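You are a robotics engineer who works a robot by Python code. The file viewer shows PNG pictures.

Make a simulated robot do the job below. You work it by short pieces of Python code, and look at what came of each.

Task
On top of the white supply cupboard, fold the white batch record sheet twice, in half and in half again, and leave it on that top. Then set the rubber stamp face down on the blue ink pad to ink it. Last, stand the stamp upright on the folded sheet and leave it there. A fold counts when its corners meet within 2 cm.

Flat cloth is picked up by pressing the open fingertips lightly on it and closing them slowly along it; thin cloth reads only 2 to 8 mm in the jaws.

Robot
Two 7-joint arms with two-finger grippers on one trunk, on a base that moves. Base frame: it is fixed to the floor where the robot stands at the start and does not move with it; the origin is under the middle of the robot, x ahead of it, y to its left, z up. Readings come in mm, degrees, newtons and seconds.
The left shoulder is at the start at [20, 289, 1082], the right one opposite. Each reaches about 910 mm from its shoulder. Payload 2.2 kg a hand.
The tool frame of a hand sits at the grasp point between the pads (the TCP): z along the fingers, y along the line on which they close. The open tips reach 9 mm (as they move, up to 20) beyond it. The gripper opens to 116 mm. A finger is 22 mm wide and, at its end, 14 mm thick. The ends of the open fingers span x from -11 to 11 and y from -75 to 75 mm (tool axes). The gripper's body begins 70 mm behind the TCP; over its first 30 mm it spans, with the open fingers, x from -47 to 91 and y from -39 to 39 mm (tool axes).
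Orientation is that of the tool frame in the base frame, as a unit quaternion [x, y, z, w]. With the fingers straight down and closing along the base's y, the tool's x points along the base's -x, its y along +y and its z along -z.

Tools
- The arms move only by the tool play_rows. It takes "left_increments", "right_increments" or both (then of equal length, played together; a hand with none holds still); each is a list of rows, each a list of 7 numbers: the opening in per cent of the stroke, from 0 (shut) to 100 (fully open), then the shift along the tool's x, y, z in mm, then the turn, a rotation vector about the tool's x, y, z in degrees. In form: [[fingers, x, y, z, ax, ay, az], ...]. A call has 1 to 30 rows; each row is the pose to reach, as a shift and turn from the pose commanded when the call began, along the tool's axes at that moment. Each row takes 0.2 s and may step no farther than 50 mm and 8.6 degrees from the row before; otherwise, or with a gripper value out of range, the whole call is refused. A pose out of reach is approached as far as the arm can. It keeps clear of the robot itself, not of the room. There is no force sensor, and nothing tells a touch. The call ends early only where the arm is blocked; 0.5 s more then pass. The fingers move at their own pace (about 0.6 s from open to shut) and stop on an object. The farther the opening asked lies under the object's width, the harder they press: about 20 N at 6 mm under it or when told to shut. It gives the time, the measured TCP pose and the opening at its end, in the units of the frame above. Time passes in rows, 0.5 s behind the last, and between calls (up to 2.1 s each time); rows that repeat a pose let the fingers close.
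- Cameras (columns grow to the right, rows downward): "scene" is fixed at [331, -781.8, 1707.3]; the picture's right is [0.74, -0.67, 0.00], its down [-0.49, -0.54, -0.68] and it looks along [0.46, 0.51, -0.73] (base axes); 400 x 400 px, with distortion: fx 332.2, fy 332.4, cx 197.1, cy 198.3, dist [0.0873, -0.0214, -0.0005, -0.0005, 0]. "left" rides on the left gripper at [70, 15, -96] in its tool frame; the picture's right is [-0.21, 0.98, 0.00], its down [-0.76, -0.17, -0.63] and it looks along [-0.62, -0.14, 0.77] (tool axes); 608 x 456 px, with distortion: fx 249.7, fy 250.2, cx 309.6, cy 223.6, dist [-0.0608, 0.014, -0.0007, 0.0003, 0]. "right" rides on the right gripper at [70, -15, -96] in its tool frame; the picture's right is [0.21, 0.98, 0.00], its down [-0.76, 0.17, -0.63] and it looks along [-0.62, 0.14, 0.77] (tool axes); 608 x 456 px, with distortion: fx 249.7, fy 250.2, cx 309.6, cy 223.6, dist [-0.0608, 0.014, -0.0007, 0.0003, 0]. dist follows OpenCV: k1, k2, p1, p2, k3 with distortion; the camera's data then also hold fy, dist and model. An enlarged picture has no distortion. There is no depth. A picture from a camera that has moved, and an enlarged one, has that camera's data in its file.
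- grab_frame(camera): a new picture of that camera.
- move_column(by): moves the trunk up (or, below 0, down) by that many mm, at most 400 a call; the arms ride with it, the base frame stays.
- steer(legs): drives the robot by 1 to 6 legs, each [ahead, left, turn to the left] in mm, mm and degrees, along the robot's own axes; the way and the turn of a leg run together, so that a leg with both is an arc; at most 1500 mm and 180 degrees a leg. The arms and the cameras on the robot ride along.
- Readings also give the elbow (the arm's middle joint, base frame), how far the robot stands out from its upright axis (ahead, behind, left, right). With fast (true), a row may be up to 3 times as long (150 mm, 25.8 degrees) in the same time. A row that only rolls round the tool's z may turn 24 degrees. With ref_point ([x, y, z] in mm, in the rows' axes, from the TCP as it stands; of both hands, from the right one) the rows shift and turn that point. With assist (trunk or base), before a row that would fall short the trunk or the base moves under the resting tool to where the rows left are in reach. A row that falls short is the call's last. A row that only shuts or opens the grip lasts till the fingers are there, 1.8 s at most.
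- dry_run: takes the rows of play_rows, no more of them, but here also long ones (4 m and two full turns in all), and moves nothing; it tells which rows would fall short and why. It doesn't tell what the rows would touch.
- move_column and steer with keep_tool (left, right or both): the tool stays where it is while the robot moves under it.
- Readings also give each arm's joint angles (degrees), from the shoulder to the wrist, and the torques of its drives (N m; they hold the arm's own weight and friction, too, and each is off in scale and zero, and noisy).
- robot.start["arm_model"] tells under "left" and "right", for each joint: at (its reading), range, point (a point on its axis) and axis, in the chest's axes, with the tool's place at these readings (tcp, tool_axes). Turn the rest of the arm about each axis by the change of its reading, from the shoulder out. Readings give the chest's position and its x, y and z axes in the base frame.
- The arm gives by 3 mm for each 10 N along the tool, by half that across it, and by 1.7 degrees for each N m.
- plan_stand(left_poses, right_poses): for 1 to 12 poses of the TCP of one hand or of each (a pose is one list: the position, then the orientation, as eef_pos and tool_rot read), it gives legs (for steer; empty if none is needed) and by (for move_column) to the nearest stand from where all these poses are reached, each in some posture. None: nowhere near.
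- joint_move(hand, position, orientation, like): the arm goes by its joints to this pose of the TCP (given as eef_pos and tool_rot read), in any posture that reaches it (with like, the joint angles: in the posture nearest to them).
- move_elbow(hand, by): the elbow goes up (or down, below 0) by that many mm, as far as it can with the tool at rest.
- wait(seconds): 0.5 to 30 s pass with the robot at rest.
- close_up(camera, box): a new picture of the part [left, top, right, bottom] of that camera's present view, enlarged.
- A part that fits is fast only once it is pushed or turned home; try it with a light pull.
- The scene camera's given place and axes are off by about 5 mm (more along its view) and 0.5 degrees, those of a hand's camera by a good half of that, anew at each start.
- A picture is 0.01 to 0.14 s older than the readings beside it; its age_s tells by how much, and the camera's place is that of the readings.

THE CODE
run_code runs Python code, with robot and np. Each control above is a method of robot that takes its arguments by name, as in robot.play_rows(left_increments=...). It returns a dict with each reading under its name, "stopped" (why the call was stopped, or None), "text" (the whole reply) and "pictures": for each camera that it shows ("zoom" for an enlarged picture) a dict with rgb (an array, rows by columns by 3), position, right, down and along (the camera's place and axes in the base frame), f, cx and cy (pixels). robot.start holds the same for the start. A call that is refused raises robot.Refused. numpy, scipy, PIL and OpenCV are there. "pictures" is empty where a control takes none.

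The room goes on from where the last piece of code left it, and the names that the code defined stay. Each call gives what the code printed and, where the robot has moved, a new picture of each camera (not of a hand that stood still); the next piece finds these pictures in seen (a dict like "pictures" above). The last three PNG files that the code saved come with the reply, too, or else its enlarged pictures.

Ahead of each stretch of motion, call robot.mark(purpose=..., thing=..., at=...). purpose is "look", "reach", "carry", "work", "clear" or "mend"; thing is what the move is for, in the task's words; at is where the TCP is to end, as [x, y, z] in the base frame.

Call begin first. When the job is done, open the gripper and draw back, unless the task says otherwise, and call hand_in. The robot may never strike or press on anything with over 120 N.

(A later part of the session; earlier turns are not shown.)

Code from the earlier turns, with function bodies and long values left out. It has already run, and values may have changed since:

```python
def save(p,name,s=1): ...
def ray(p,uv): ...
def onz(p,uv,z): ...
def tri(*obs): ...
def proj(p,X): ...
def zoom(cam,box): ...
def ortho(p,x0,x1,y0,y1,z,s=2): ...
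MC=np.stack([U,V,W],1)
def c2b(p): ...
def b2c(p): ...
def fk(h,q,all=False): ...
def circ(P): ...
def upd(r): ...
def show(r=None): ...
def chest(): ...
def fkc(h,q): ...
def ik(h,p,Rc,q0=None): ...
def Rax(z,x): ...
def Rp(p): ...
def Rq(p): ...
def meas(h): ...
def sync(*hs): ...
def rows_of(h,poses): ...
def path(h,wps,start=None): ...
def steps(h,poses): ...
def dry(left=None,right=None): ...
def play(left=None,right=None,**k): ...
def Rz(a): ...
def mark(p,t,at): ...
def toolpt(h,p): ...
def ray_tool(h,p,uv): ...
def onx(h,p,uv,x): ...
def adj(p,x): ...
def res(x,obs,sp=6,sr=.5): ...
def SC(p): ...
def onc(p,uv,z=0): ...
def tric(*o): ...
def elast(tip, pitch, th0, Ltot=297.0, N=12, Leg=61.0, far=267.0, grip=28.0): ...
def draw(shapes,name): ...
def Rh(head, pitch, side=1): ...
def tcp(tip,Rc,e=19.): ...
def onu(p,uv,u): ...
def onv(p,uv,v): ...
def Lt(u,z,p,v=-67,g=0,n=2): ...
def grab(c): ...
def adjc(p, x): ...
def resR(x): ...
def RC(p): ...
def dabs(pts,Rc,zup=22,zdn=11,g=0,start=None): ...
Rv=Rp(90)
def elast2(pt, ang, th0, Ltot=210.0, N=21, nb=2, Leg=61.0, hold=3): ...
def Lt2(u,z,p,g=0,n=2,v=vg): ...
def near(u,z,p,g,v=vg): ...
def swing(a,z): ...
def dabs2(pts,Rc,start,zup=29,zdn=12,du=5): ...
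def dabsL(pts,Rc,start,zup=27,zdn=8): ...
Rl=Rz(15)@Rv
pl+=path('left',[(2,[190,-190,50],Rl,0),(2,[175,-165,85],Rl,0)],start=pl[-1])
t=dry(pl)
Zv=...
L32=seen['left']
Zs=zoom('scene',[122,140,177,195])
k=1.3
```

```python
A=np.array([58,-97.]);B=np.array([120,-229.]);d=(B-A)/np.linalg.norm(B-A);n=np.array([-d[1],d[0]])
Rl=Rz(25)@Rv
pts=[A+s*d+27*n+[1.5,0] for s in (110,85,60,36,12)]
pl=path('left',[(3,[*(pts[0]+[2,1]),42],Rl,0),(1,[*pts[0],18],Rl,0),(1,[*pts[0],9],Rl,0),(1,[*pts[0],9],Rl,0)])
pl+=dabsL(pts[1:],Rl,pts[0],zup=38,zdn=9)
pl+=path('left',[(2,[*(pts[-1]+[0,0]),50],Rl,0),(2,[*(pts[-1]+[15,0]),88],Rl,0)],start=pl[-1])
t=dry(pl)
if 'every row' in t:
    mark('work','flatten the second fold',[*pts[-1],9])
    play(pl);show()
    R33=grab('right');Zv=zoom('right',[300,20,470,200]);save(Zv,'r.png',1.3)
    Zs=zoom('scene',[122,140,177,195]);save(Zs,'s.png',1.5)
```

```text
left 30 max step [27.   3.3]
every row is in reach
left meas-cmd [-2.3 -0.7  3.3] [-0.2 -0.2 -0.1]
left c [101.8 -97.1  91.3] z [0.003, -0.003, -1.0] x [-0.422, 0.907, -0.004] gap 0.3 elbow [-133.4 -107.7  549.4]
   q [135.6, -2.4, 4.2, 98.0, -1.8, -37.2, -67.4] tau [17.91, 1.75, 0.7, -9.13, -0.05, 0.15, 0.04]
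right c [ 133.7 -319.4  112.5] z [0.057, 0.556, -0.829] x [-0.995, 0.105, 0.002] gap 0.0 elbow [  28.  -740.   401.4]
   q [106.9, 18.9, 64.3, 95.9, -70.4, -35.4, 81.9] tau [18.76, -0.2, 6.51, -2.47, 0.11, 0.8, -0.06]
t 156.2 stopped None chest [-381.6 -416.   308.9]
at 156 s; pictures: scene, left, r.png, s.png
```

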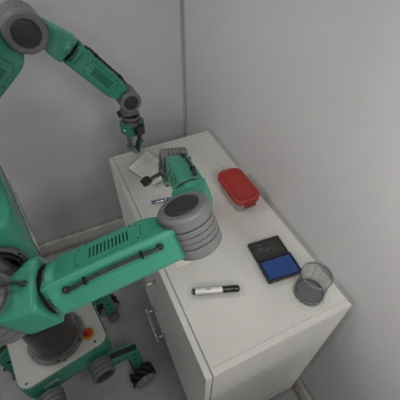

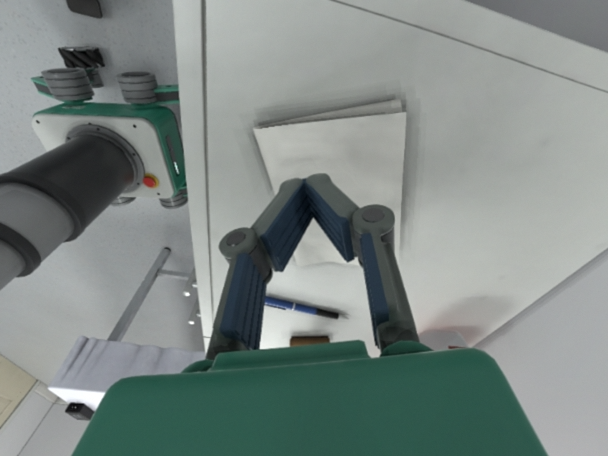

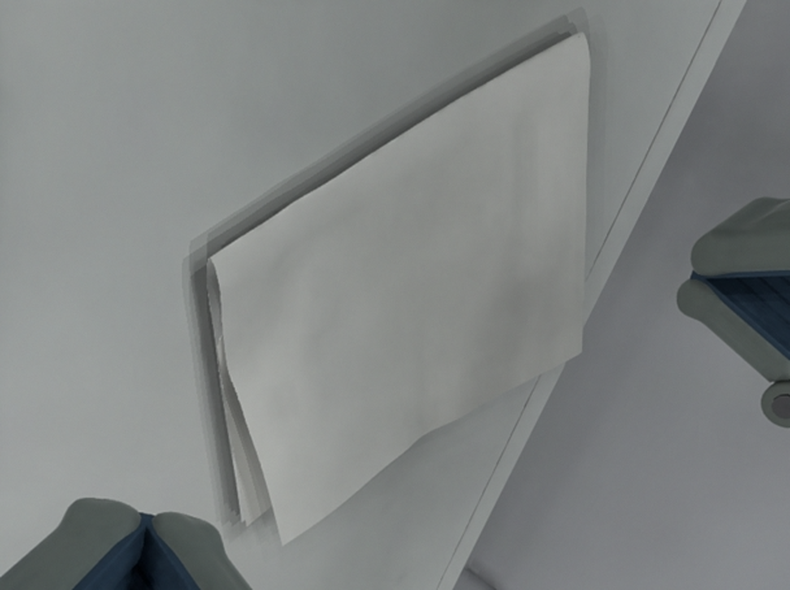

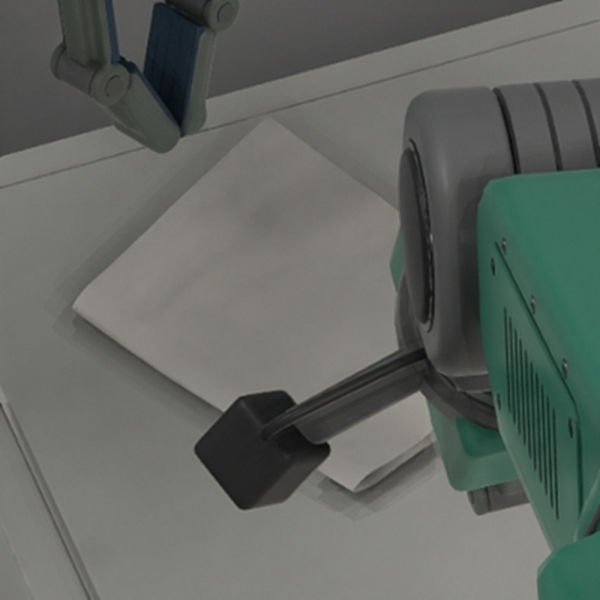

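```python
L33=seen['left'];Zt=zoom('left',[240,80,420,160]);Zt2=zoom('left',[360,200,420,280]);Zv2=zoom('right',[332,150,384,198])
print('top-left',tric((L33,(406,112)),(RC(Zv),(582/k,352/k)),(SC(Zs),(179,78))),'bottom-left',[onc(L33,(401,99),z) for z in (2,6,10)])
print('fold left end',tric((L33,(253,128)),(SC(Zs),(49,205))))
print('top-right',[onc(RC(Zv),(283/k,546/k),z) for z in (15,20,25)],'bottom-right',[onc(RC(Zv),(241/k,523/k),z) for z in (1,5)])
```

```text
top-left (array([152.2, -56.2,  32.9]), [0.7, 1.8, 1.1]) bottom-left [array([157.3, -54.5,   2. ]), array([155.8, -53.9,   6. ]), array([154.3, -53.4,  10. ])]
fold left end (array([ 60.3, -95.4,   5.6]), [0.1, 0.1])
top-right [array([ 225.7, -173.4,   15. ]), array([ 221. , -179.2,   20. ]), array([ 216.2, -185. ,   25. ])] bottom-right [array([ 220.6, -185.2,    1. ]), array([ 217.2, -189.2,    5. ])]
at 156 s; pictures: 252_zoom.png, 253_zoom.png, 254_zoom.png
```

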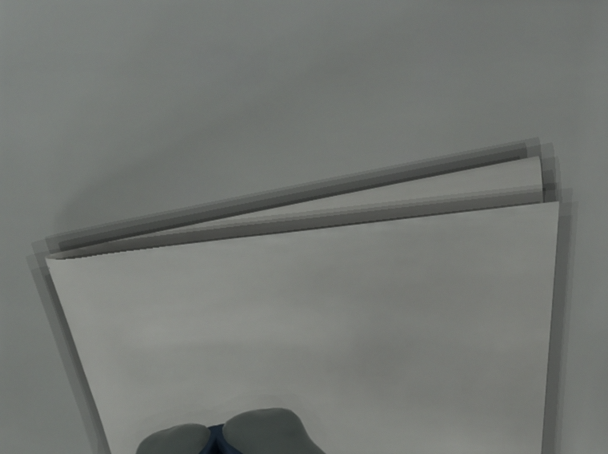

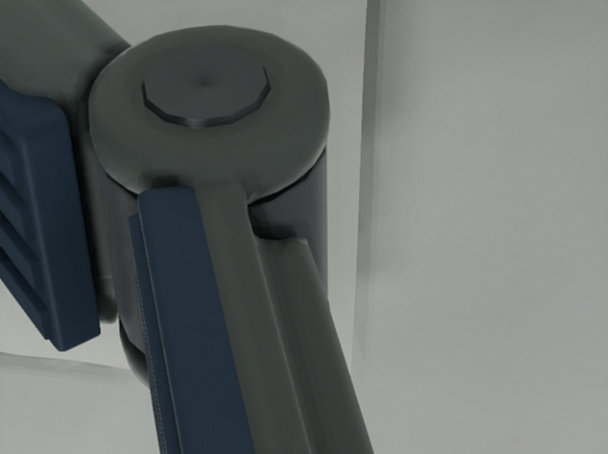

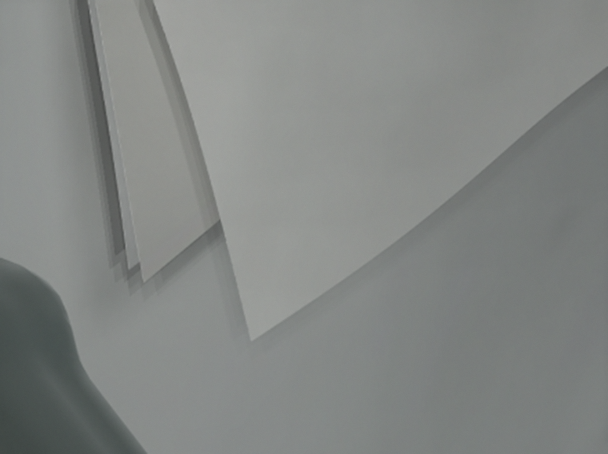

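```python
def onplane(p,uv,P,Q):
    o,d=ray(p,uv);o=b2c(o);d=MC.T@d;t=np.array(Q)-P;nn=np.array([-t[1],t[0],0.]);return o+d*((np.r_[P,0]-o)@nn)/(d@nn)
TLp=np.array([152.2,-56.2]);TRp=np.array([213.5,-188.])
print('far edge',[onplane(RC(Zv),(a/k,b/k),TLp,TRp) for a,b in [(582,352),(540,374),(480,406),(420,439),(380,473),(330,512),(283,546)]])
print('far edge, scene',[onplane(SC(Zs),(a/1.5,b/1.5),TLp,TRp) for a,b in [(269,117),(310,146),(350,174),(398,207)]])
print('left edge, scene',[onplane(SC(Zs),(a/1.5,b/1.5),np.array([60.3,-95.4]),TLp) for a,b in [(74,307),(84,290),(130,248),(175,205),(222,163),(269,117)]])
print('right edge',[onplane(RC(Zv),(a/k,b/k),np.array([121,-229]),TRp) for a,b in [(213,258),(222,295),(222,335),(230,378),(245,412),(262,470),(283,546)]])
e=np.clip((Zv['rgb'].astype(float)-110)*4,0,255).astype(np.uint8);save(e,'r.png',1.3)
Zt3=zoom('left',[240,90,420,280]);save(np.clip((Zt3['rgb'].astype(float)-130)*5,0,255).astype(np.uint8),'l.png',1.3)
```

```text
far edge [array([153.3, -58.6,  34.4]), array([161.2, -75.6,  31.4]), array([ 172.6, -100. ,   27.4]), array([ 183.9, -124.4,   23.7]), array([ 193.3, -144.5,   26. ]), array([ 204.1, -167.7,   27.5]), array([ 213.6, -188.2,   27.8])]
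far edge, scene [array([151.6, -54.9,  31.7]), array([160.4, -73.8,  29.1]), array([168.8, -92. ,  26.7]), array([ 178.9, -113.6,   24.1])]
left edge, scene [array([ 60.4, -95.4,   5.7]), array([ 65.5, -93.2,  10.2]), array([ 86.3, -84.3,  15.4]), array([107.1, -75.4,  21.3]), array([128.9, -66.1,  26.3]), array([151.1, -56.6,  33.1])]
right edge [array([ 119.1, -229.8,   11.4]), array([ 128.4, -225.7,   13. ]), array([ 141.3, -220. ,    9.5]), array([ 154.9, -214. ,   10. ]), array([ 164.2, -209.9,   15.7]), array([ 183.8, -201.2,   20.7]), array([ 213.9, -187.8,   27.5])]
at 156 s; pictures: r.png, l.png
```

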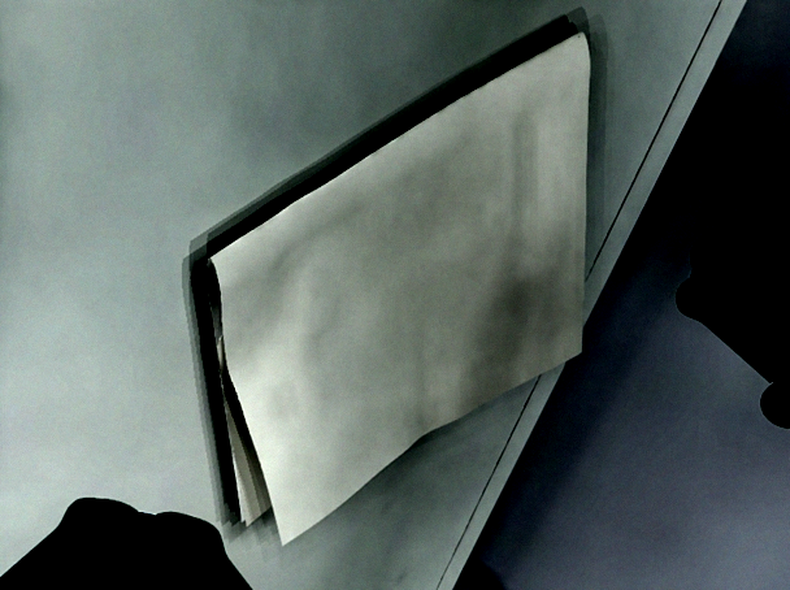

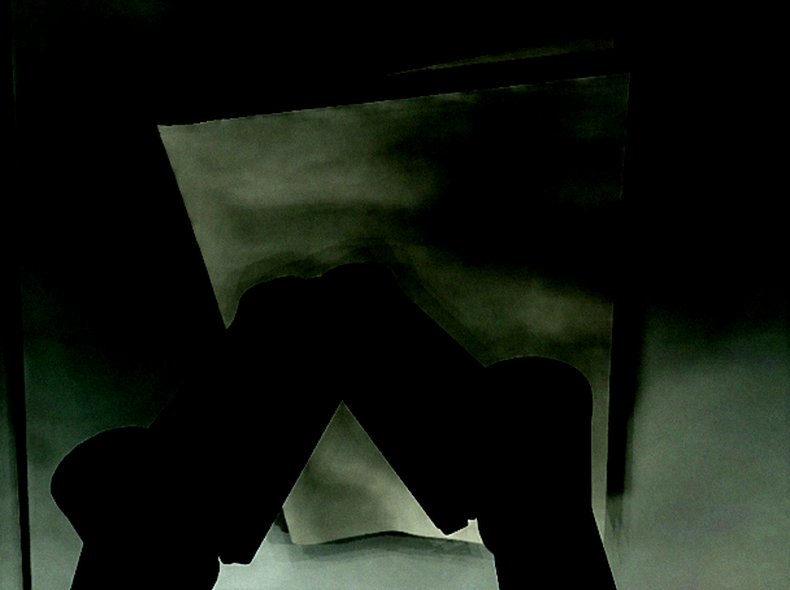

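```python
Ro=Rz(115)@Rv;pc=np.array([174.5,-126.])
pl=path('left',[(10,[*(pc+[-4,2]),72],Rz(106)@Rv,85),(2,[*(pc+[-2,-1]),44],Ro,85),(2,[*pc,20],Ro,85),(1,[*pc,12],Ro,85)])
t=dry(pl)
if 'every row' in t:
    mark('work','hold the corners of the second fold down',pl[-1][0])
    play(pl);show()
    R34=grab('right');Zv=zoom('right',[300,20,470,200]);save(Zv,'r.png',1.3)
```

```text
left 15 max step [16.4  8.1]
every row is in reach
left meas-cmd [-0.9 -0.5  0.6] [-0.1  0.3  0.2]
left c [ 173.6 -126.5   12.6] z [-0.006, -0.002, -1.0] x [-0.905, -0.426, 0.006] gap 97.7 elbow [ -75.6 -166.4  456.3]
   q [118.9, -13.7, -4.9, 77.7, 16.7, -42.0, 13.9] tau [22.33, 1.83, -1.47, -9.06, 0.03, 0.1, -0.03]
right c [ 133.5 -320.   113.1] z [0.057, 0.556, -0.829] x [-0.995, 0.105, 0.002] gap 0.0 elbow [  27.3 -741.6  405.5]
   q [107.0, 18.9, 64.3, 96.0, -70.5, -35.3, 82.0] tau [18.53, -0.16, 6.51, -2.68, 0.11, 0.76, -0.12]
t 159.6 stopped None chest [-381.6 -417.7  310.6]
at 160 s; pictures: scene, left, r.png
```

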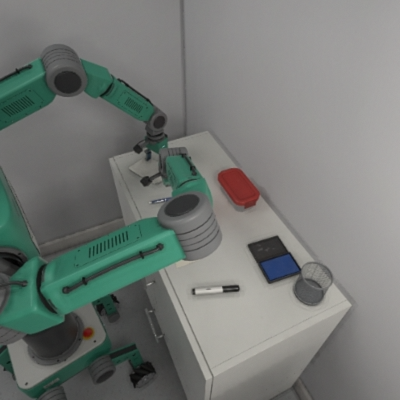

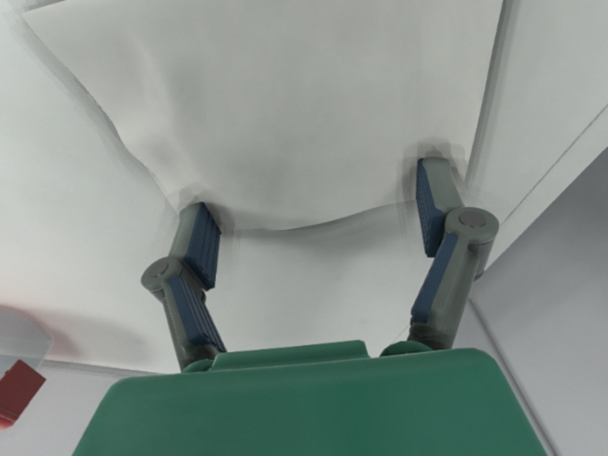

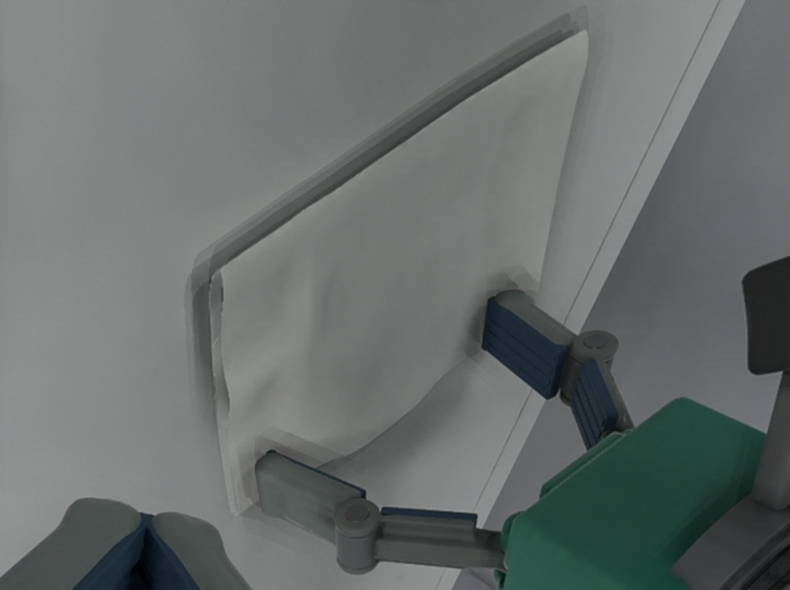

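```python
mark('work','bend the dent out of the flap',[*pc,14])
play([([*pc,13],Ro,80),([*pc,14.2],Ro,75),([*pc,14.2],Ro,75)]);show()
R35=grab('right');Zv=zoom('right',[300,20,470,200]);save(Zv,'r.png',1.3)
L35=grab('left');save(L35,'l.png',1.5)
```

```text
left meas-cmd [-0.8  0.7  2.2] [-0.1  0.3  0.2]
left c [ 173.7 -125.3   16.4] z [-0.006, -0.002, -1.0] x [-0.905, -0.426, 0.006] gap 85.1 elbow [ -75.9 -162.5  456.1]
   q [119.1, -13.7, -4.9, 77.8, 16.7, -42.2, 13.9] tau [21.3, 2.37, -1.43, -8.73, 0.03, -0.05, 0.02]
right c [ 133.6 -320.   113. ] z [0.057, 0.556, -0.829] x [-0.995, 0.105, 0.002] gap 0.0 elbow [  27.3 -741.6  405.5]
   q [107.0, 18.9, 64.3, 96.0, -70.5, -35.3, 82.0] tau [18.68, -0.38, 6.66, -2.49, 0.08, 0.82, -0.07]
t 160.6 stopped None chest [-381.6 -417.8  310.6]
at 161 s; pictures: scene, left, r.png, l.png
```

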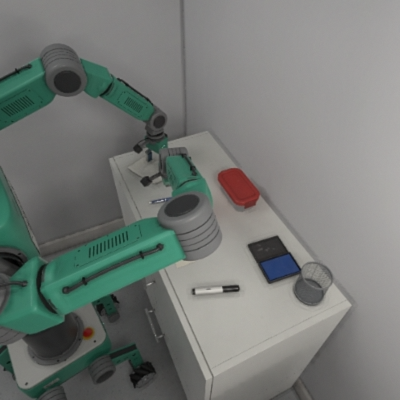

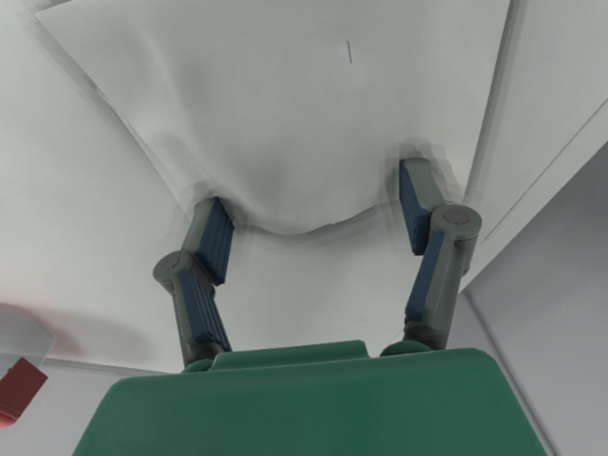

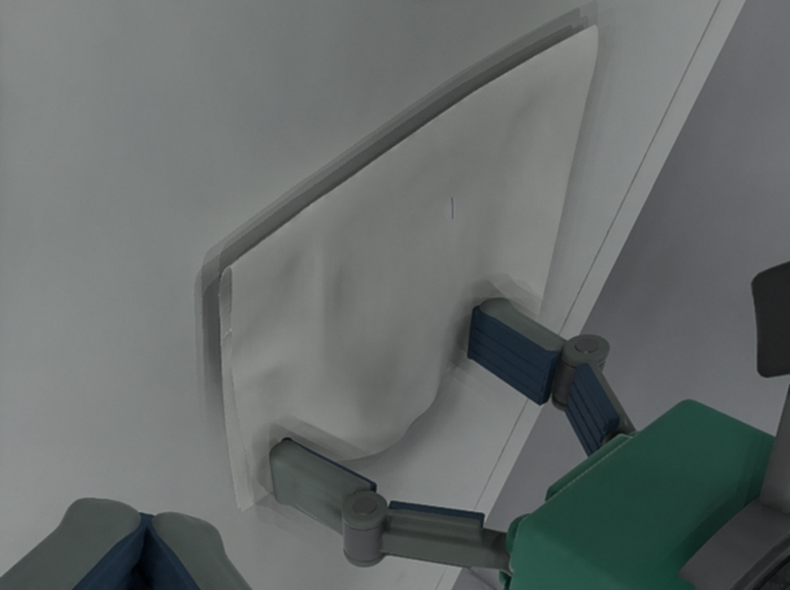

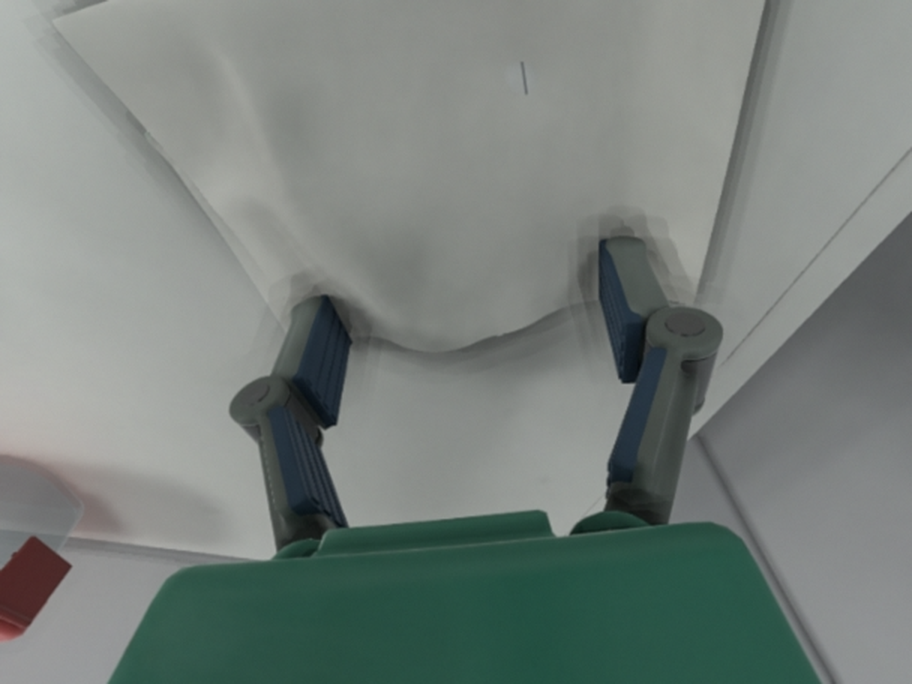

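```python
upd(robot.wait(seconds=8))
pl=[([*pc,14],Ro,82),([*pc,14],Ro,85),([*pc,26],Ro,85),([*pc,48],Ro,85),([*(pc+[-8,4]),76],Ro,85)]
mark('clear','folded batch record sheet',pl[-1][0])
play(pl);show()
R36=grab('right');Zv=zoom('right',[300,20,470,200]);save(Zv,'r.png',1.3)
Zs=zoom('scene',[122,140,177,195]);save(Zs,'s.png',1.5)
```

```text
left meas-cmd [-2.2 -0.8  0.4] [-0.5 -0.1  0.2]
left c [ 164.3 -122.8   76.4] z [0.001, -0.008, -1.0] x [-0.905, -0.426, 0.003] gap 97.4 elbow [ -99.6 -164.   502.3]
   q [127.4, -13.1, -4.1, 82.4, 16.3, -45.5, 13.3] tau [21.83, 3.56, -1.83, -10.43, -0.06, -0.09, -0.08]
right c [ 133.7 -319.9  112.9] z [0.057, 0.556, -0.829] x [-0.995, 0.105, 0.002] gap 0.0 elbow [  27.3 -741.6  405.5]
   q [107.0, 18.9, 64.3, 95.9, -70.5, -35.3, 82.0] tau [19.11, -0.64, 6.44, -2.46, 0.1, 0.79, -0.1]
t 175.4 stopped None chest [-381.5 -417.6  310.6]
at 175 s; pictures: scene, left, r.png, s.png
```

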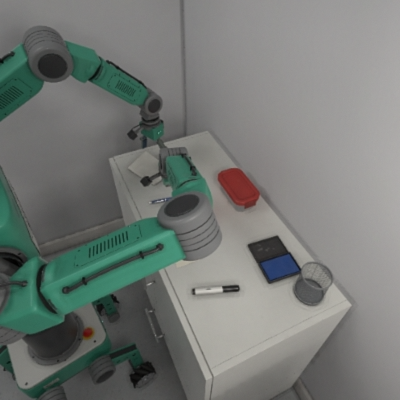

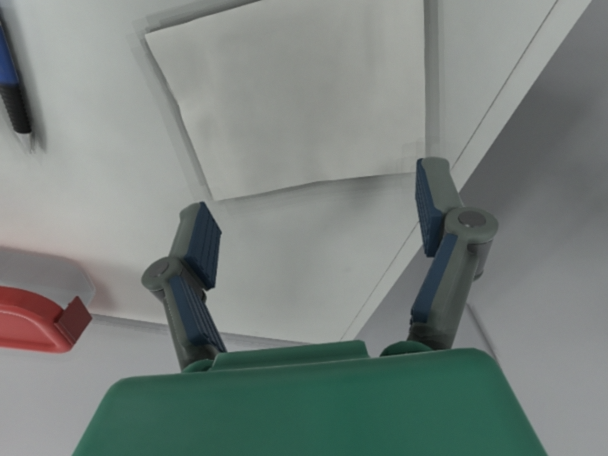

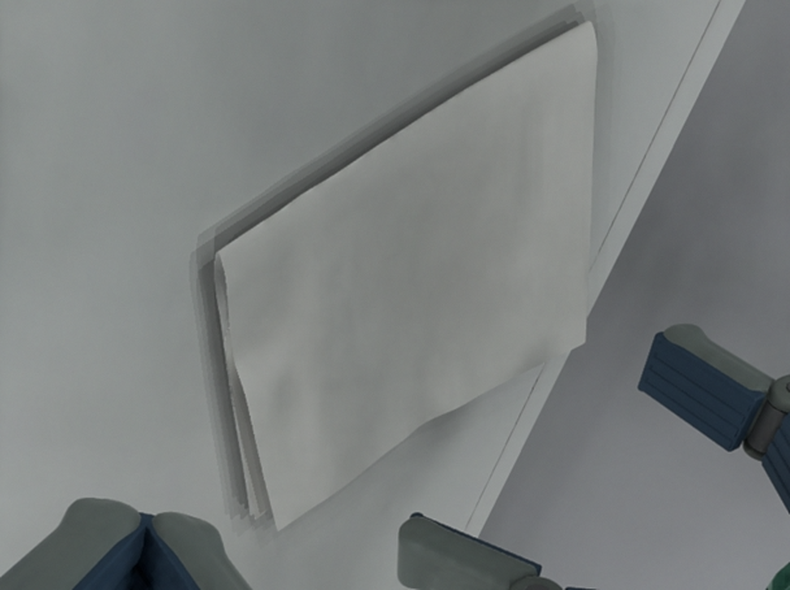

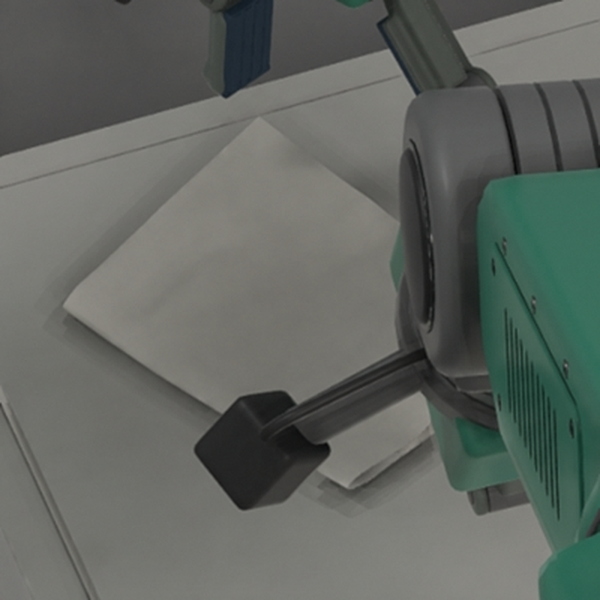

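```python
L36=seen['left']
TL=tric((RC(Zv),(585/k,344/k)),(SC(Zs),(173,77)));TR=tric((L36,(213,201)),(RC(Zv),(277/k,531/k)))
print('top-left',TL,'top-right',TR)
print('bottom-right',[onc(RC(Zv),(247/k,513/k),z) for z in (2,5,8)])
print('fold ends',tric((L36,(145,34)),(RC(Zv),(219/k,254/k))),tric((RC(Zv),(588/k,21/k)),(SC(Zs),(42,205))))
print('far edge',[onplane(RC(Zv),(a/k,b/k),TL[0][:2],TR[0][:2]) for a,b in [(585,344),(540,366),(480,398),(425,425),(380,458),(330,496),(277,531)]])
Zv2=zoom('right',[332,150,384,198])
```

```text
top-left (array([150.1, -54.1,  32.4]), [1.6, 1.6]) top-right (array([ 210.8, -187.5,   22.3]), [0.2, 0.2])
bottom-right [array([ 216. , -184.3,    2. ]), array([ 213.5, -187.3,    5. ]), array([ 211.1, -190.4,    8. ])]
fold ends (array([ 117.7, -227.2,   10.2]), [0.9, 0.9]) (array([ 58.7, -86.7,   0.1]), [0.9, 0.9])
far edge [array([151.1, -56.4,  33.3]), array([159.2, -74.3,  29.5]), array([170.5, -99. ,  25.6]), array([ 180.3, -120.6,   21.2]), array([ 190. , -141.8,   21.9]), array([ 200.6, -165.2,   23.2]), array([ 210.9, -187.7,   22.5])]
at 175 s; pictures: 272_zoom.png
```

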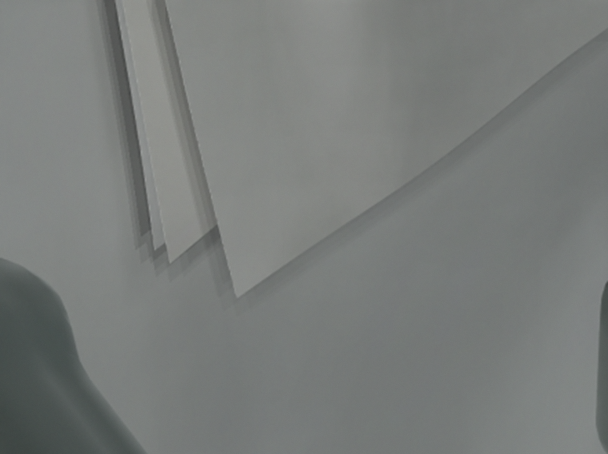

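```python
A=np.array([58.5,-93.]);n=np.array([np.cos(np.radians(23.5)),np.sin(np.radians(23.5))]);d=np.array([n[1],-n[0]])
pe=A+10*d+44*n;Re=Rz(23.5)@Rv
pl=path('left',[(10,[*(pe+[4,0]),68],Rz(32)@Rv,78),(2,[*pe,58],Re,76)])
t=dry(pl)
if 'every row' in t:
    mark('reach','closed edge of the folded sheet',pl[-1][0])
    play(pl);show()
    Zt=zoom('left',[180,80,460,260]);save(Zt,'l.png',1.3)
```

```text
left 12 max step [11.1  8.3]
every row is in reach
left meas-cmd [-1.1  0.3  2.6] [-0.1  0.2 -0.1]
left c [101.8 -84.4  60.6] z [-0.003, -0.001, -1.0] x [-0.397, 0.918, 0.0] gap 86.5 elbow [-123.1  -58.6  526.5]
   q [131.1, 5.8, 10.4, 97.5, -20.0, -35.8, -56.0] tau [18.97, -0.1, 1.82, -8.91, -0.12, -0.07, -0.07]
right c [ 133.5 -319.3  113. ] z [0.057, 0.556, -0.829] x [-0.995, 0.105, 0.002] gap 0.0 elbow [  27.3 -741.6  405.5]
   q [107.0, 18.9, 64.3, 95.9, -70.5, -35.3, 81.9] tau [18.93, -0.5, 6.54, -2.49, 0.1, 0.79, -0.07]
t 178.3 stopped None chest [-382.6 -416.8  308.9]
at 178 s; pictures: scene, left, l.png
```

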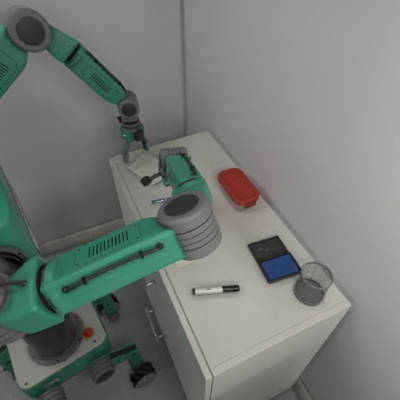

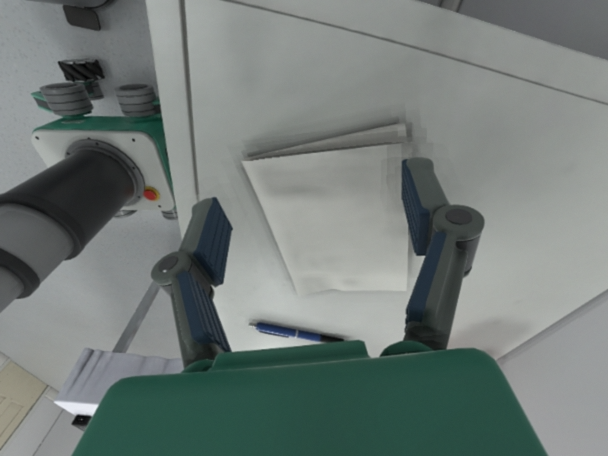

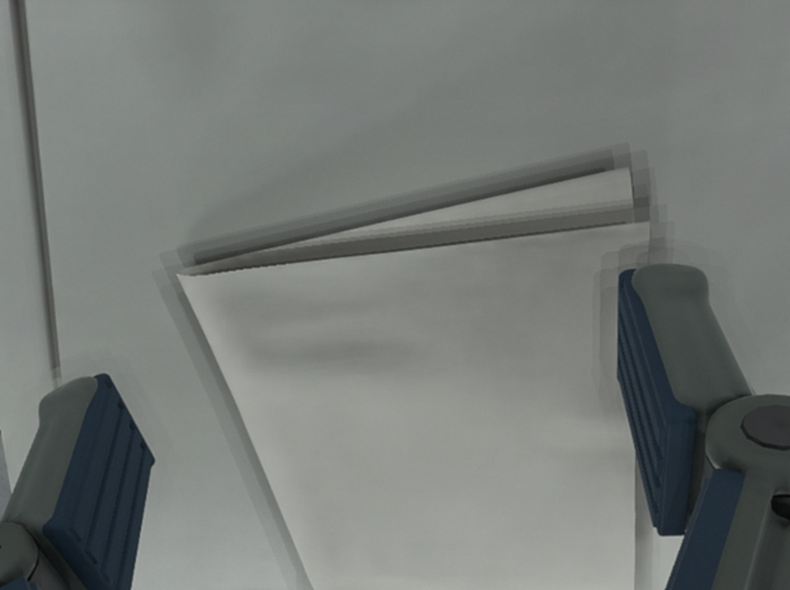

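```python
L37=seen['left']
fe=tric((Zt,(176/k,274/k)),(SC(Zs),(42,205)));tl=tric((Zt,(650/k,222/k)),(RC(Zv),(585/k,344/k)),(SC(Zs),(173,77)))
print('fold end',fe,'top-left',tl,np.linalg.norm(fe[0]-tl[0]))
for z in (2,6,10,14):
    b=onc(Zt,(629/k,167/k),z);print(b,round(np.linalg.norm(b-fe[0]),1),round(np.linalg.norm(b-tl[0]),1))
print('tips',onx('left',Zt,(105/k,375/k),10),onx('left',Zt,(620/k,272/k),10))
print('crease',[onc(L37,u,5) for u in [(262,207),(280,250),(297,293)]])
```

```text
fold end (array([ 56.6, -93.2,   5.2]), [0.3, 0.3]) top-left (array([150.1, -52.2,  31. ]), [1.0, 2.1, 1.2]) 105.39715827033777
[153.2 -50.    2. ] 105.9 29.2
[151.5 -49.1   6. ] 104.7 25.2
[149.8 -48.2  10. ] 103.7 21.4
[148.1 -47.3  14. ] 102.8 17.8
tips [ 10.  -50.1  13.3] [10.  46.5 14.2]
crease [array([  72.9, -128.2,    5. ]), array([  91.5, -171. ,    5. ]), array([ 115.9, -229.9,    5. ])]
at 178 s; pictures: none, as the robot has not moved
```

```python
pe=np.array([104.2,-84.])
pl=[([*pe,42],Re,76),([*pe,26],Re,76),([*pe,15],Re,76),([*pe,13.5],Re,76),([*pe,14],Re,71),([*pe,14.6],Re,66),([*pe,15],Re,62),([*pe,15],Re,62)]
mark('work','bow the closed edge of the flap',pl[-1][0])
play(pl);show()
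R38=grab('right');Zv=zoom('right',[300,20,470,200]);save(Zv,'r.png',1.3)
Zs=zoom('scene',[122,140,177,195]);save(Zs,'s.png',1.5)
Zt=zoom('left',[180,100,460,280]);save(Zt,'l.png',1.3)
```

```text
left meas-cmd [-1.7 -0.9  2.9] [-0.2  0.1 -0. ]
left c [102.5 -84.9  17.9] z [-0.002, -0.004, -1.0] x [-0.398, 0.917, -0.003] gap 68.6 elbow [-103.3  -56.9  496. ]
   q [125.7, 5.1, 9.7, 95.8, -20.6, -32.0, -55.6] tau [19.51, 0.66, 1.52, -7.56, -0.15, 0.13, 0.03]
right c [ 133.5 -319.3  113. ] z [0.057, 0.556, -0.829] x [-0.995, 0.105, 0.002] gap 0.0 elbow [  27.3 -741.6  405.5]
   q [107.0, 18.9, 64.3, 95.9, -70.5, -35.3, 81.9] tau [18.61, -0.25, 6.51, -2.25, 0.09, 0.78, -0.09]
t 181.7 stopped None chest [-382.6 -416.9  308.9]
at 182 s; pictures: scene, left, r.png, s.png, l.png
```

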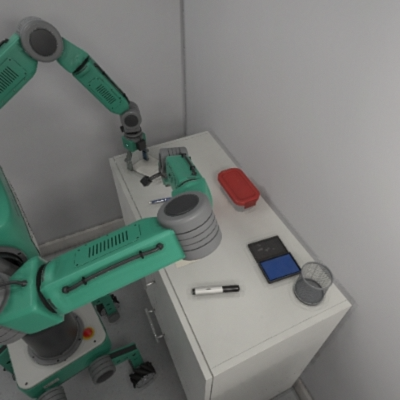

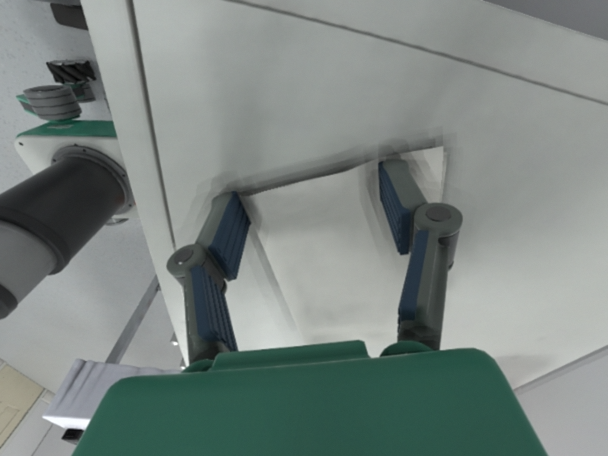

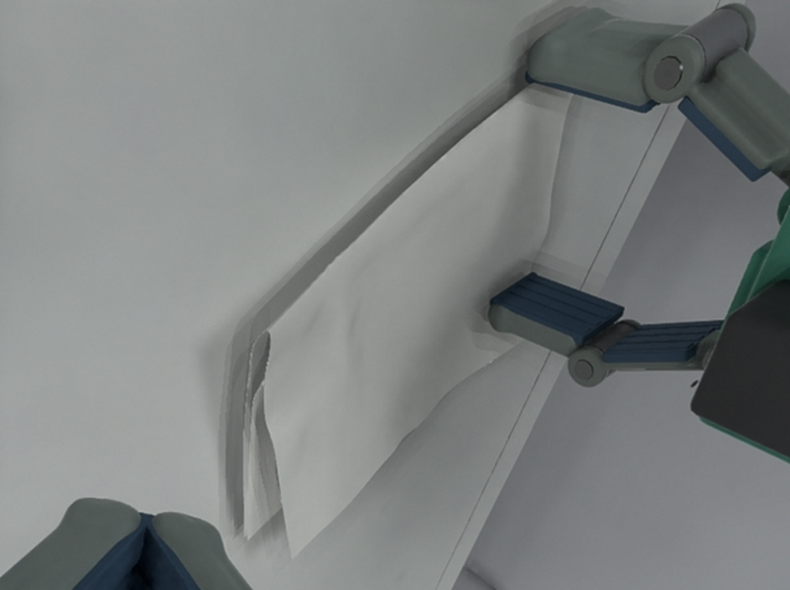

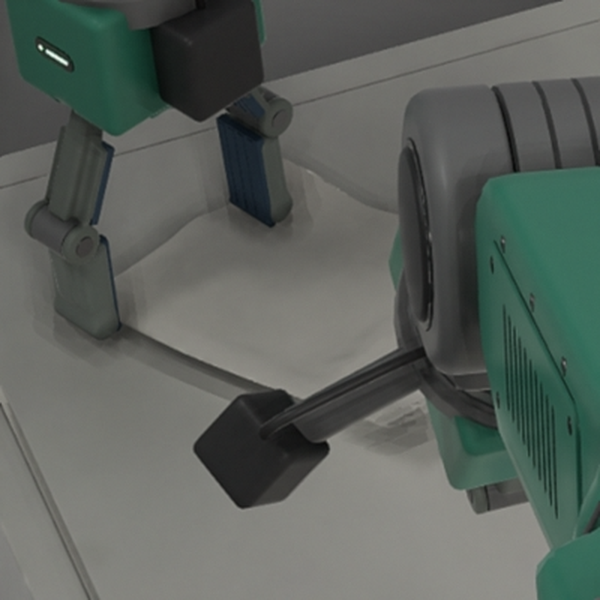

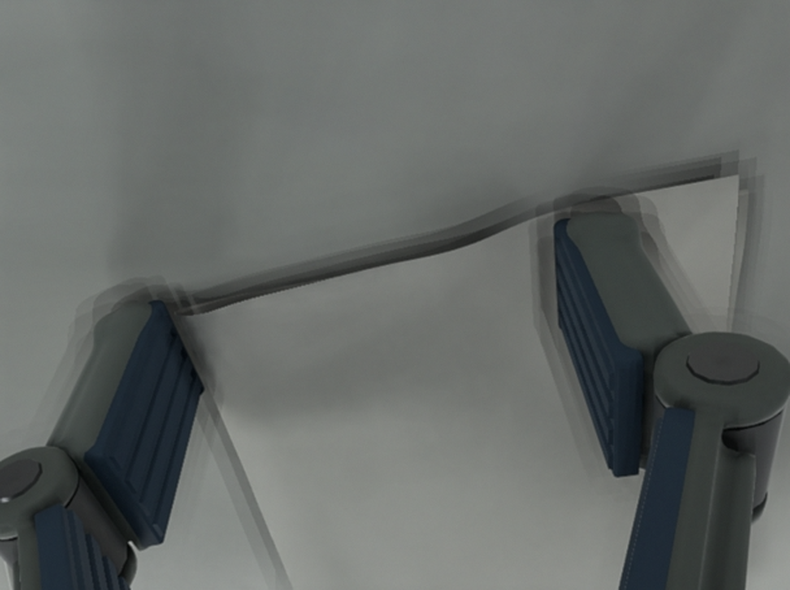

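```python
pl=[([*pe,19],Re,70),([*pe,36],Re,76),([*(pe+[3,0]),58],Re,76)]
mark('clear','folded batch record sheet',pl[-1][0])
play(pl);show()
R39=grab('right');Zv=zoom('right',[300,20,470,200]);save(Zv,'r.png',1.3)
Zs=zoom('scene',[122,140,177,195]);save(Zs,'s.png',1.5)
Zt=zoom('left',[180,80,460,260]);save(Zt,'l.png',1.3)
```

```text
left meas-cmd [-1.2 -1.9  1.6] [-0.2  0.1 -0.1]
left c [106.  -85.9  59.6] z [-0.002, -0.004, -1.0] x [-0.397, 0.918, -0.003] gap 86.8 elbow [-120.3  -52.9  523.4]
   q [130.5, 5.9, 10.6, 96.3, -20.0, -36.5, -56.1] tau [18.74, 0.53, 2.27, -9.51, -0.02, 0.01, 0.05]
right c [ 134.3 -320.   113.3] z [0.057, 0.556, -0.829] x [-0.995, 0.105, 0.002] gap 0.0 elbow [  27.3 -741.6  405.5]
   q [107.0, 18.9, 64.3, 95.9, -70.4, -35.3, 81.9] tau [18.16, -0.36, 6.36, -2.84, 0.07, 0.78, -0.1]
t 182.7 stopped None chest [-382.9 -417.   308.9]
at 183 s; pictures: scene, left, r.png, s.png, l.png
```

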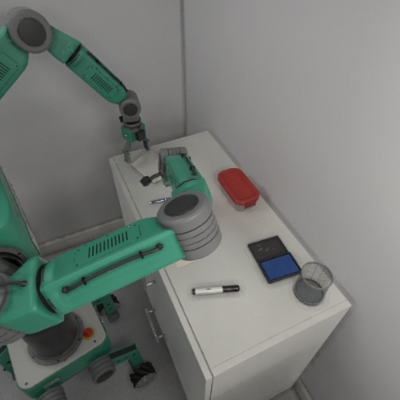

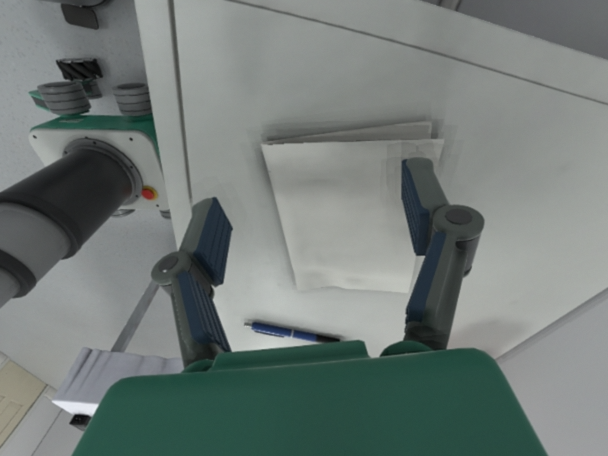

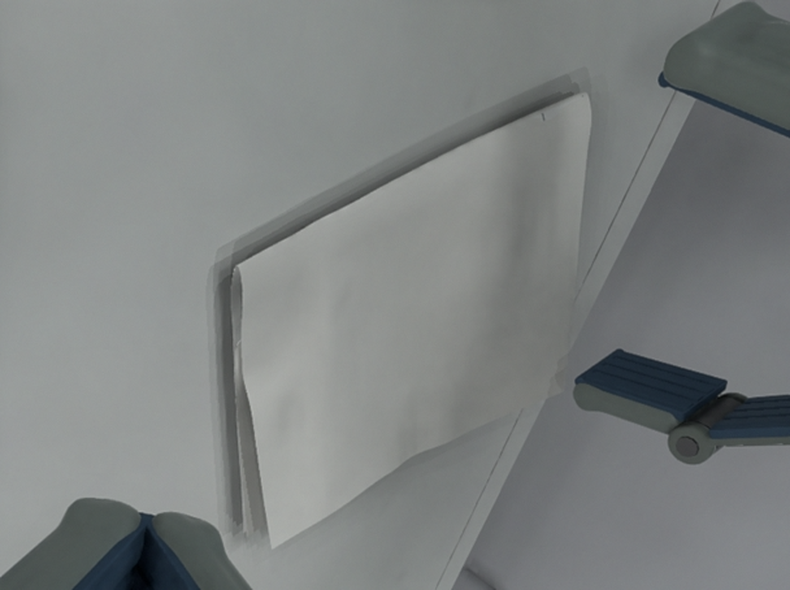

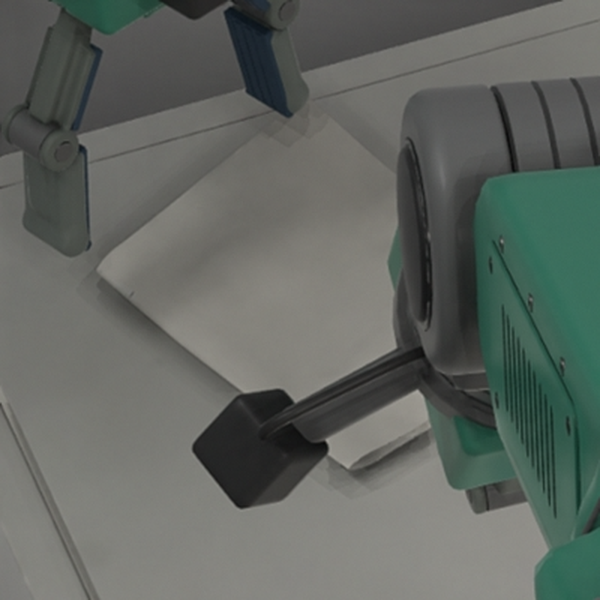

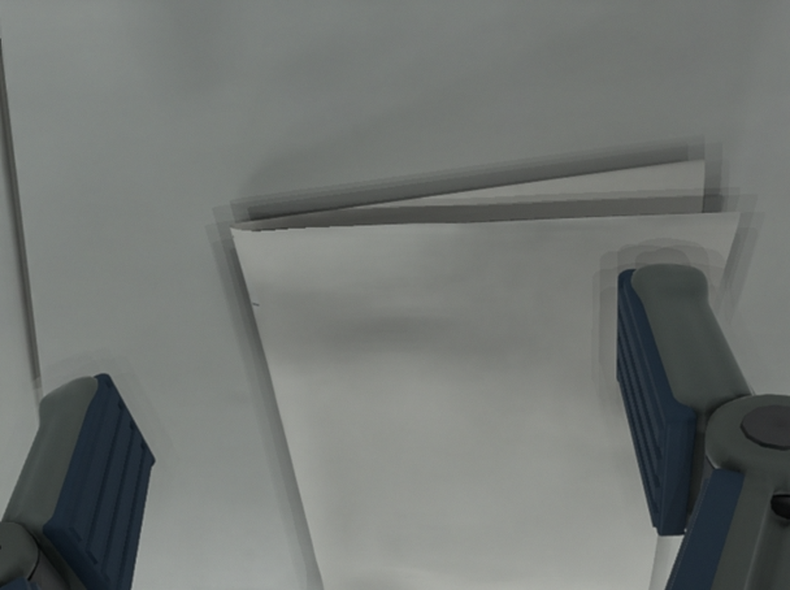

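```python
fe=tric((Zt,(230/k,228/k)),(SC(Zs),(64.5,180)));tl=tric((Zt,(739/k,212/k)),(RC(Zv),(560/k,394/k)))
print('fold end',fe,'top-left',tl,np.linalg.norm(fe[0]-tl[0]))
for z in (2,6,10,14):
    b=onc(Zt,(704/k,160/k),z);print(b,round(np.linalg.norm(b-fe[0]),1),round(np.linalg.norm(b-tl[0]),1))
print('top-right',tric((seen['left'],(409,292)),(RC(Zv),(272/k,548/k))),[onc(RC(Zv),(243/k,532/k),z) for z in (2,5,8)])
print('fold right end',tric((seen['left'],(297,290)),(RC(Zv),(235/k,266/k))))
Zv2=zoom('right',[332,150,384,198])
```

```text
fold end (array([ 73.8, -79.9,   5.9]), [0.2, 0.2]) top-left (array([171. , -48.3,  29.1]), [1.0, 1.0]) 104.80294059247763
[172.8 -46.2   2. ] 104.7 27.3
[170.7 -45.4   6. ] 102.9 23.3
[168.6 -44.6  10. ] 101.3 19.6
[166.6 -43.8  14. ] 99.9 16.4
top-right (array([ 218.1, -185.2,   21.4]), [0.1, 0.1]) [array([ 223.5, -182.6,    2. ]), array([ 220.9, -185.7,    5. ]), array([ 218.3, -188.7,    8. ])]
fold right end (array([ 120.4, -218.8,    9.2]), [0.7, 0.7])
at 183 s; pictures: 289_zoom.png
```

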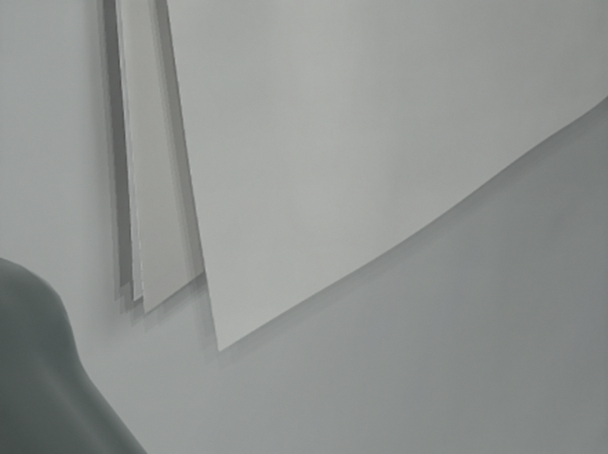

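```python
n=np.array([np.cos(np.radians(18)),np.sin(np.radians(18))]);d=np.array([n[1],-n[0]])
pe=np.array([122.4,-64.1])+9*d-0.6*n+[1.2,0.5]
def Rt_(p): return Rz(18)@Rp(p)
pl=[([*(pe+[-8,-5]),60],Rz(21)@Rp(84),90),([*pe,54],Rt_(77),90),([*pe,38],Rt_(77),90),([*pe,26],Rt_(77),90),([*pe,22.5],Rt_(77),90),([*pe,23],Rt_(77),84),([*pe,23],Rt_(77),84),
    ([*pe,21],Rt_(80),80),([*pe,18.5],Rt_(84),76),([*pe,18],Rt_(85),71),([*pe,18],Rt_(85),71)]
t=dry(pl)
if 'every row' in t:
    mark('work','bow the closed edge of the flap',pl[-1][0])
    play(pl);show()
    R40=grab('right');Zv=zoom('right',[300,20,470,200]);save(Zv,'r.png',1.3)
    Zs=zoom('scene',[122,135,177,190]);save(Zs,'s.png',1.5)
    Zt=zoom('left',[180,100,460,280]);save(Zt,'l.png',1.3)
```

```text
left 11 max step [16.   7.6]
every row is in reach
left meas-cmd [-2.1 -0.3  2.3] [-0.  -0.5  0.1]
left c [123.7 -72.7  20.3] z [0.091, 0.027, -0.996] x [-0.311, 0.95, -0.003] gap 77.5 elbow [-106.2  -56.4  496.5]
   q [125.7, 5.1, 9.0, 95.1, -24.7, -27.6, -58.0] tau [18.22, 0.72, 1.26, -6.62, -0.12, -0.05, 0.05]
right c [ 134.5 -320.1  113.1] z [0.057, 0.556, -0.829] x [-0.995, 0.105, 0.002] gap 0.0 elbow [  25.  -740.2  400.6]
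   q [107.0, 18.9, 64.3, 95.9, -70.4, -35.3, 81.9] tau [18.23, -0.65, 6.58, -2.7, 0.11, 0.76, -0.1]
t 185.9 stopped None chest [-382.8 -417.1  308.9]
at 186 s; pictures: scene, left, r.png, s.png, l.png
```

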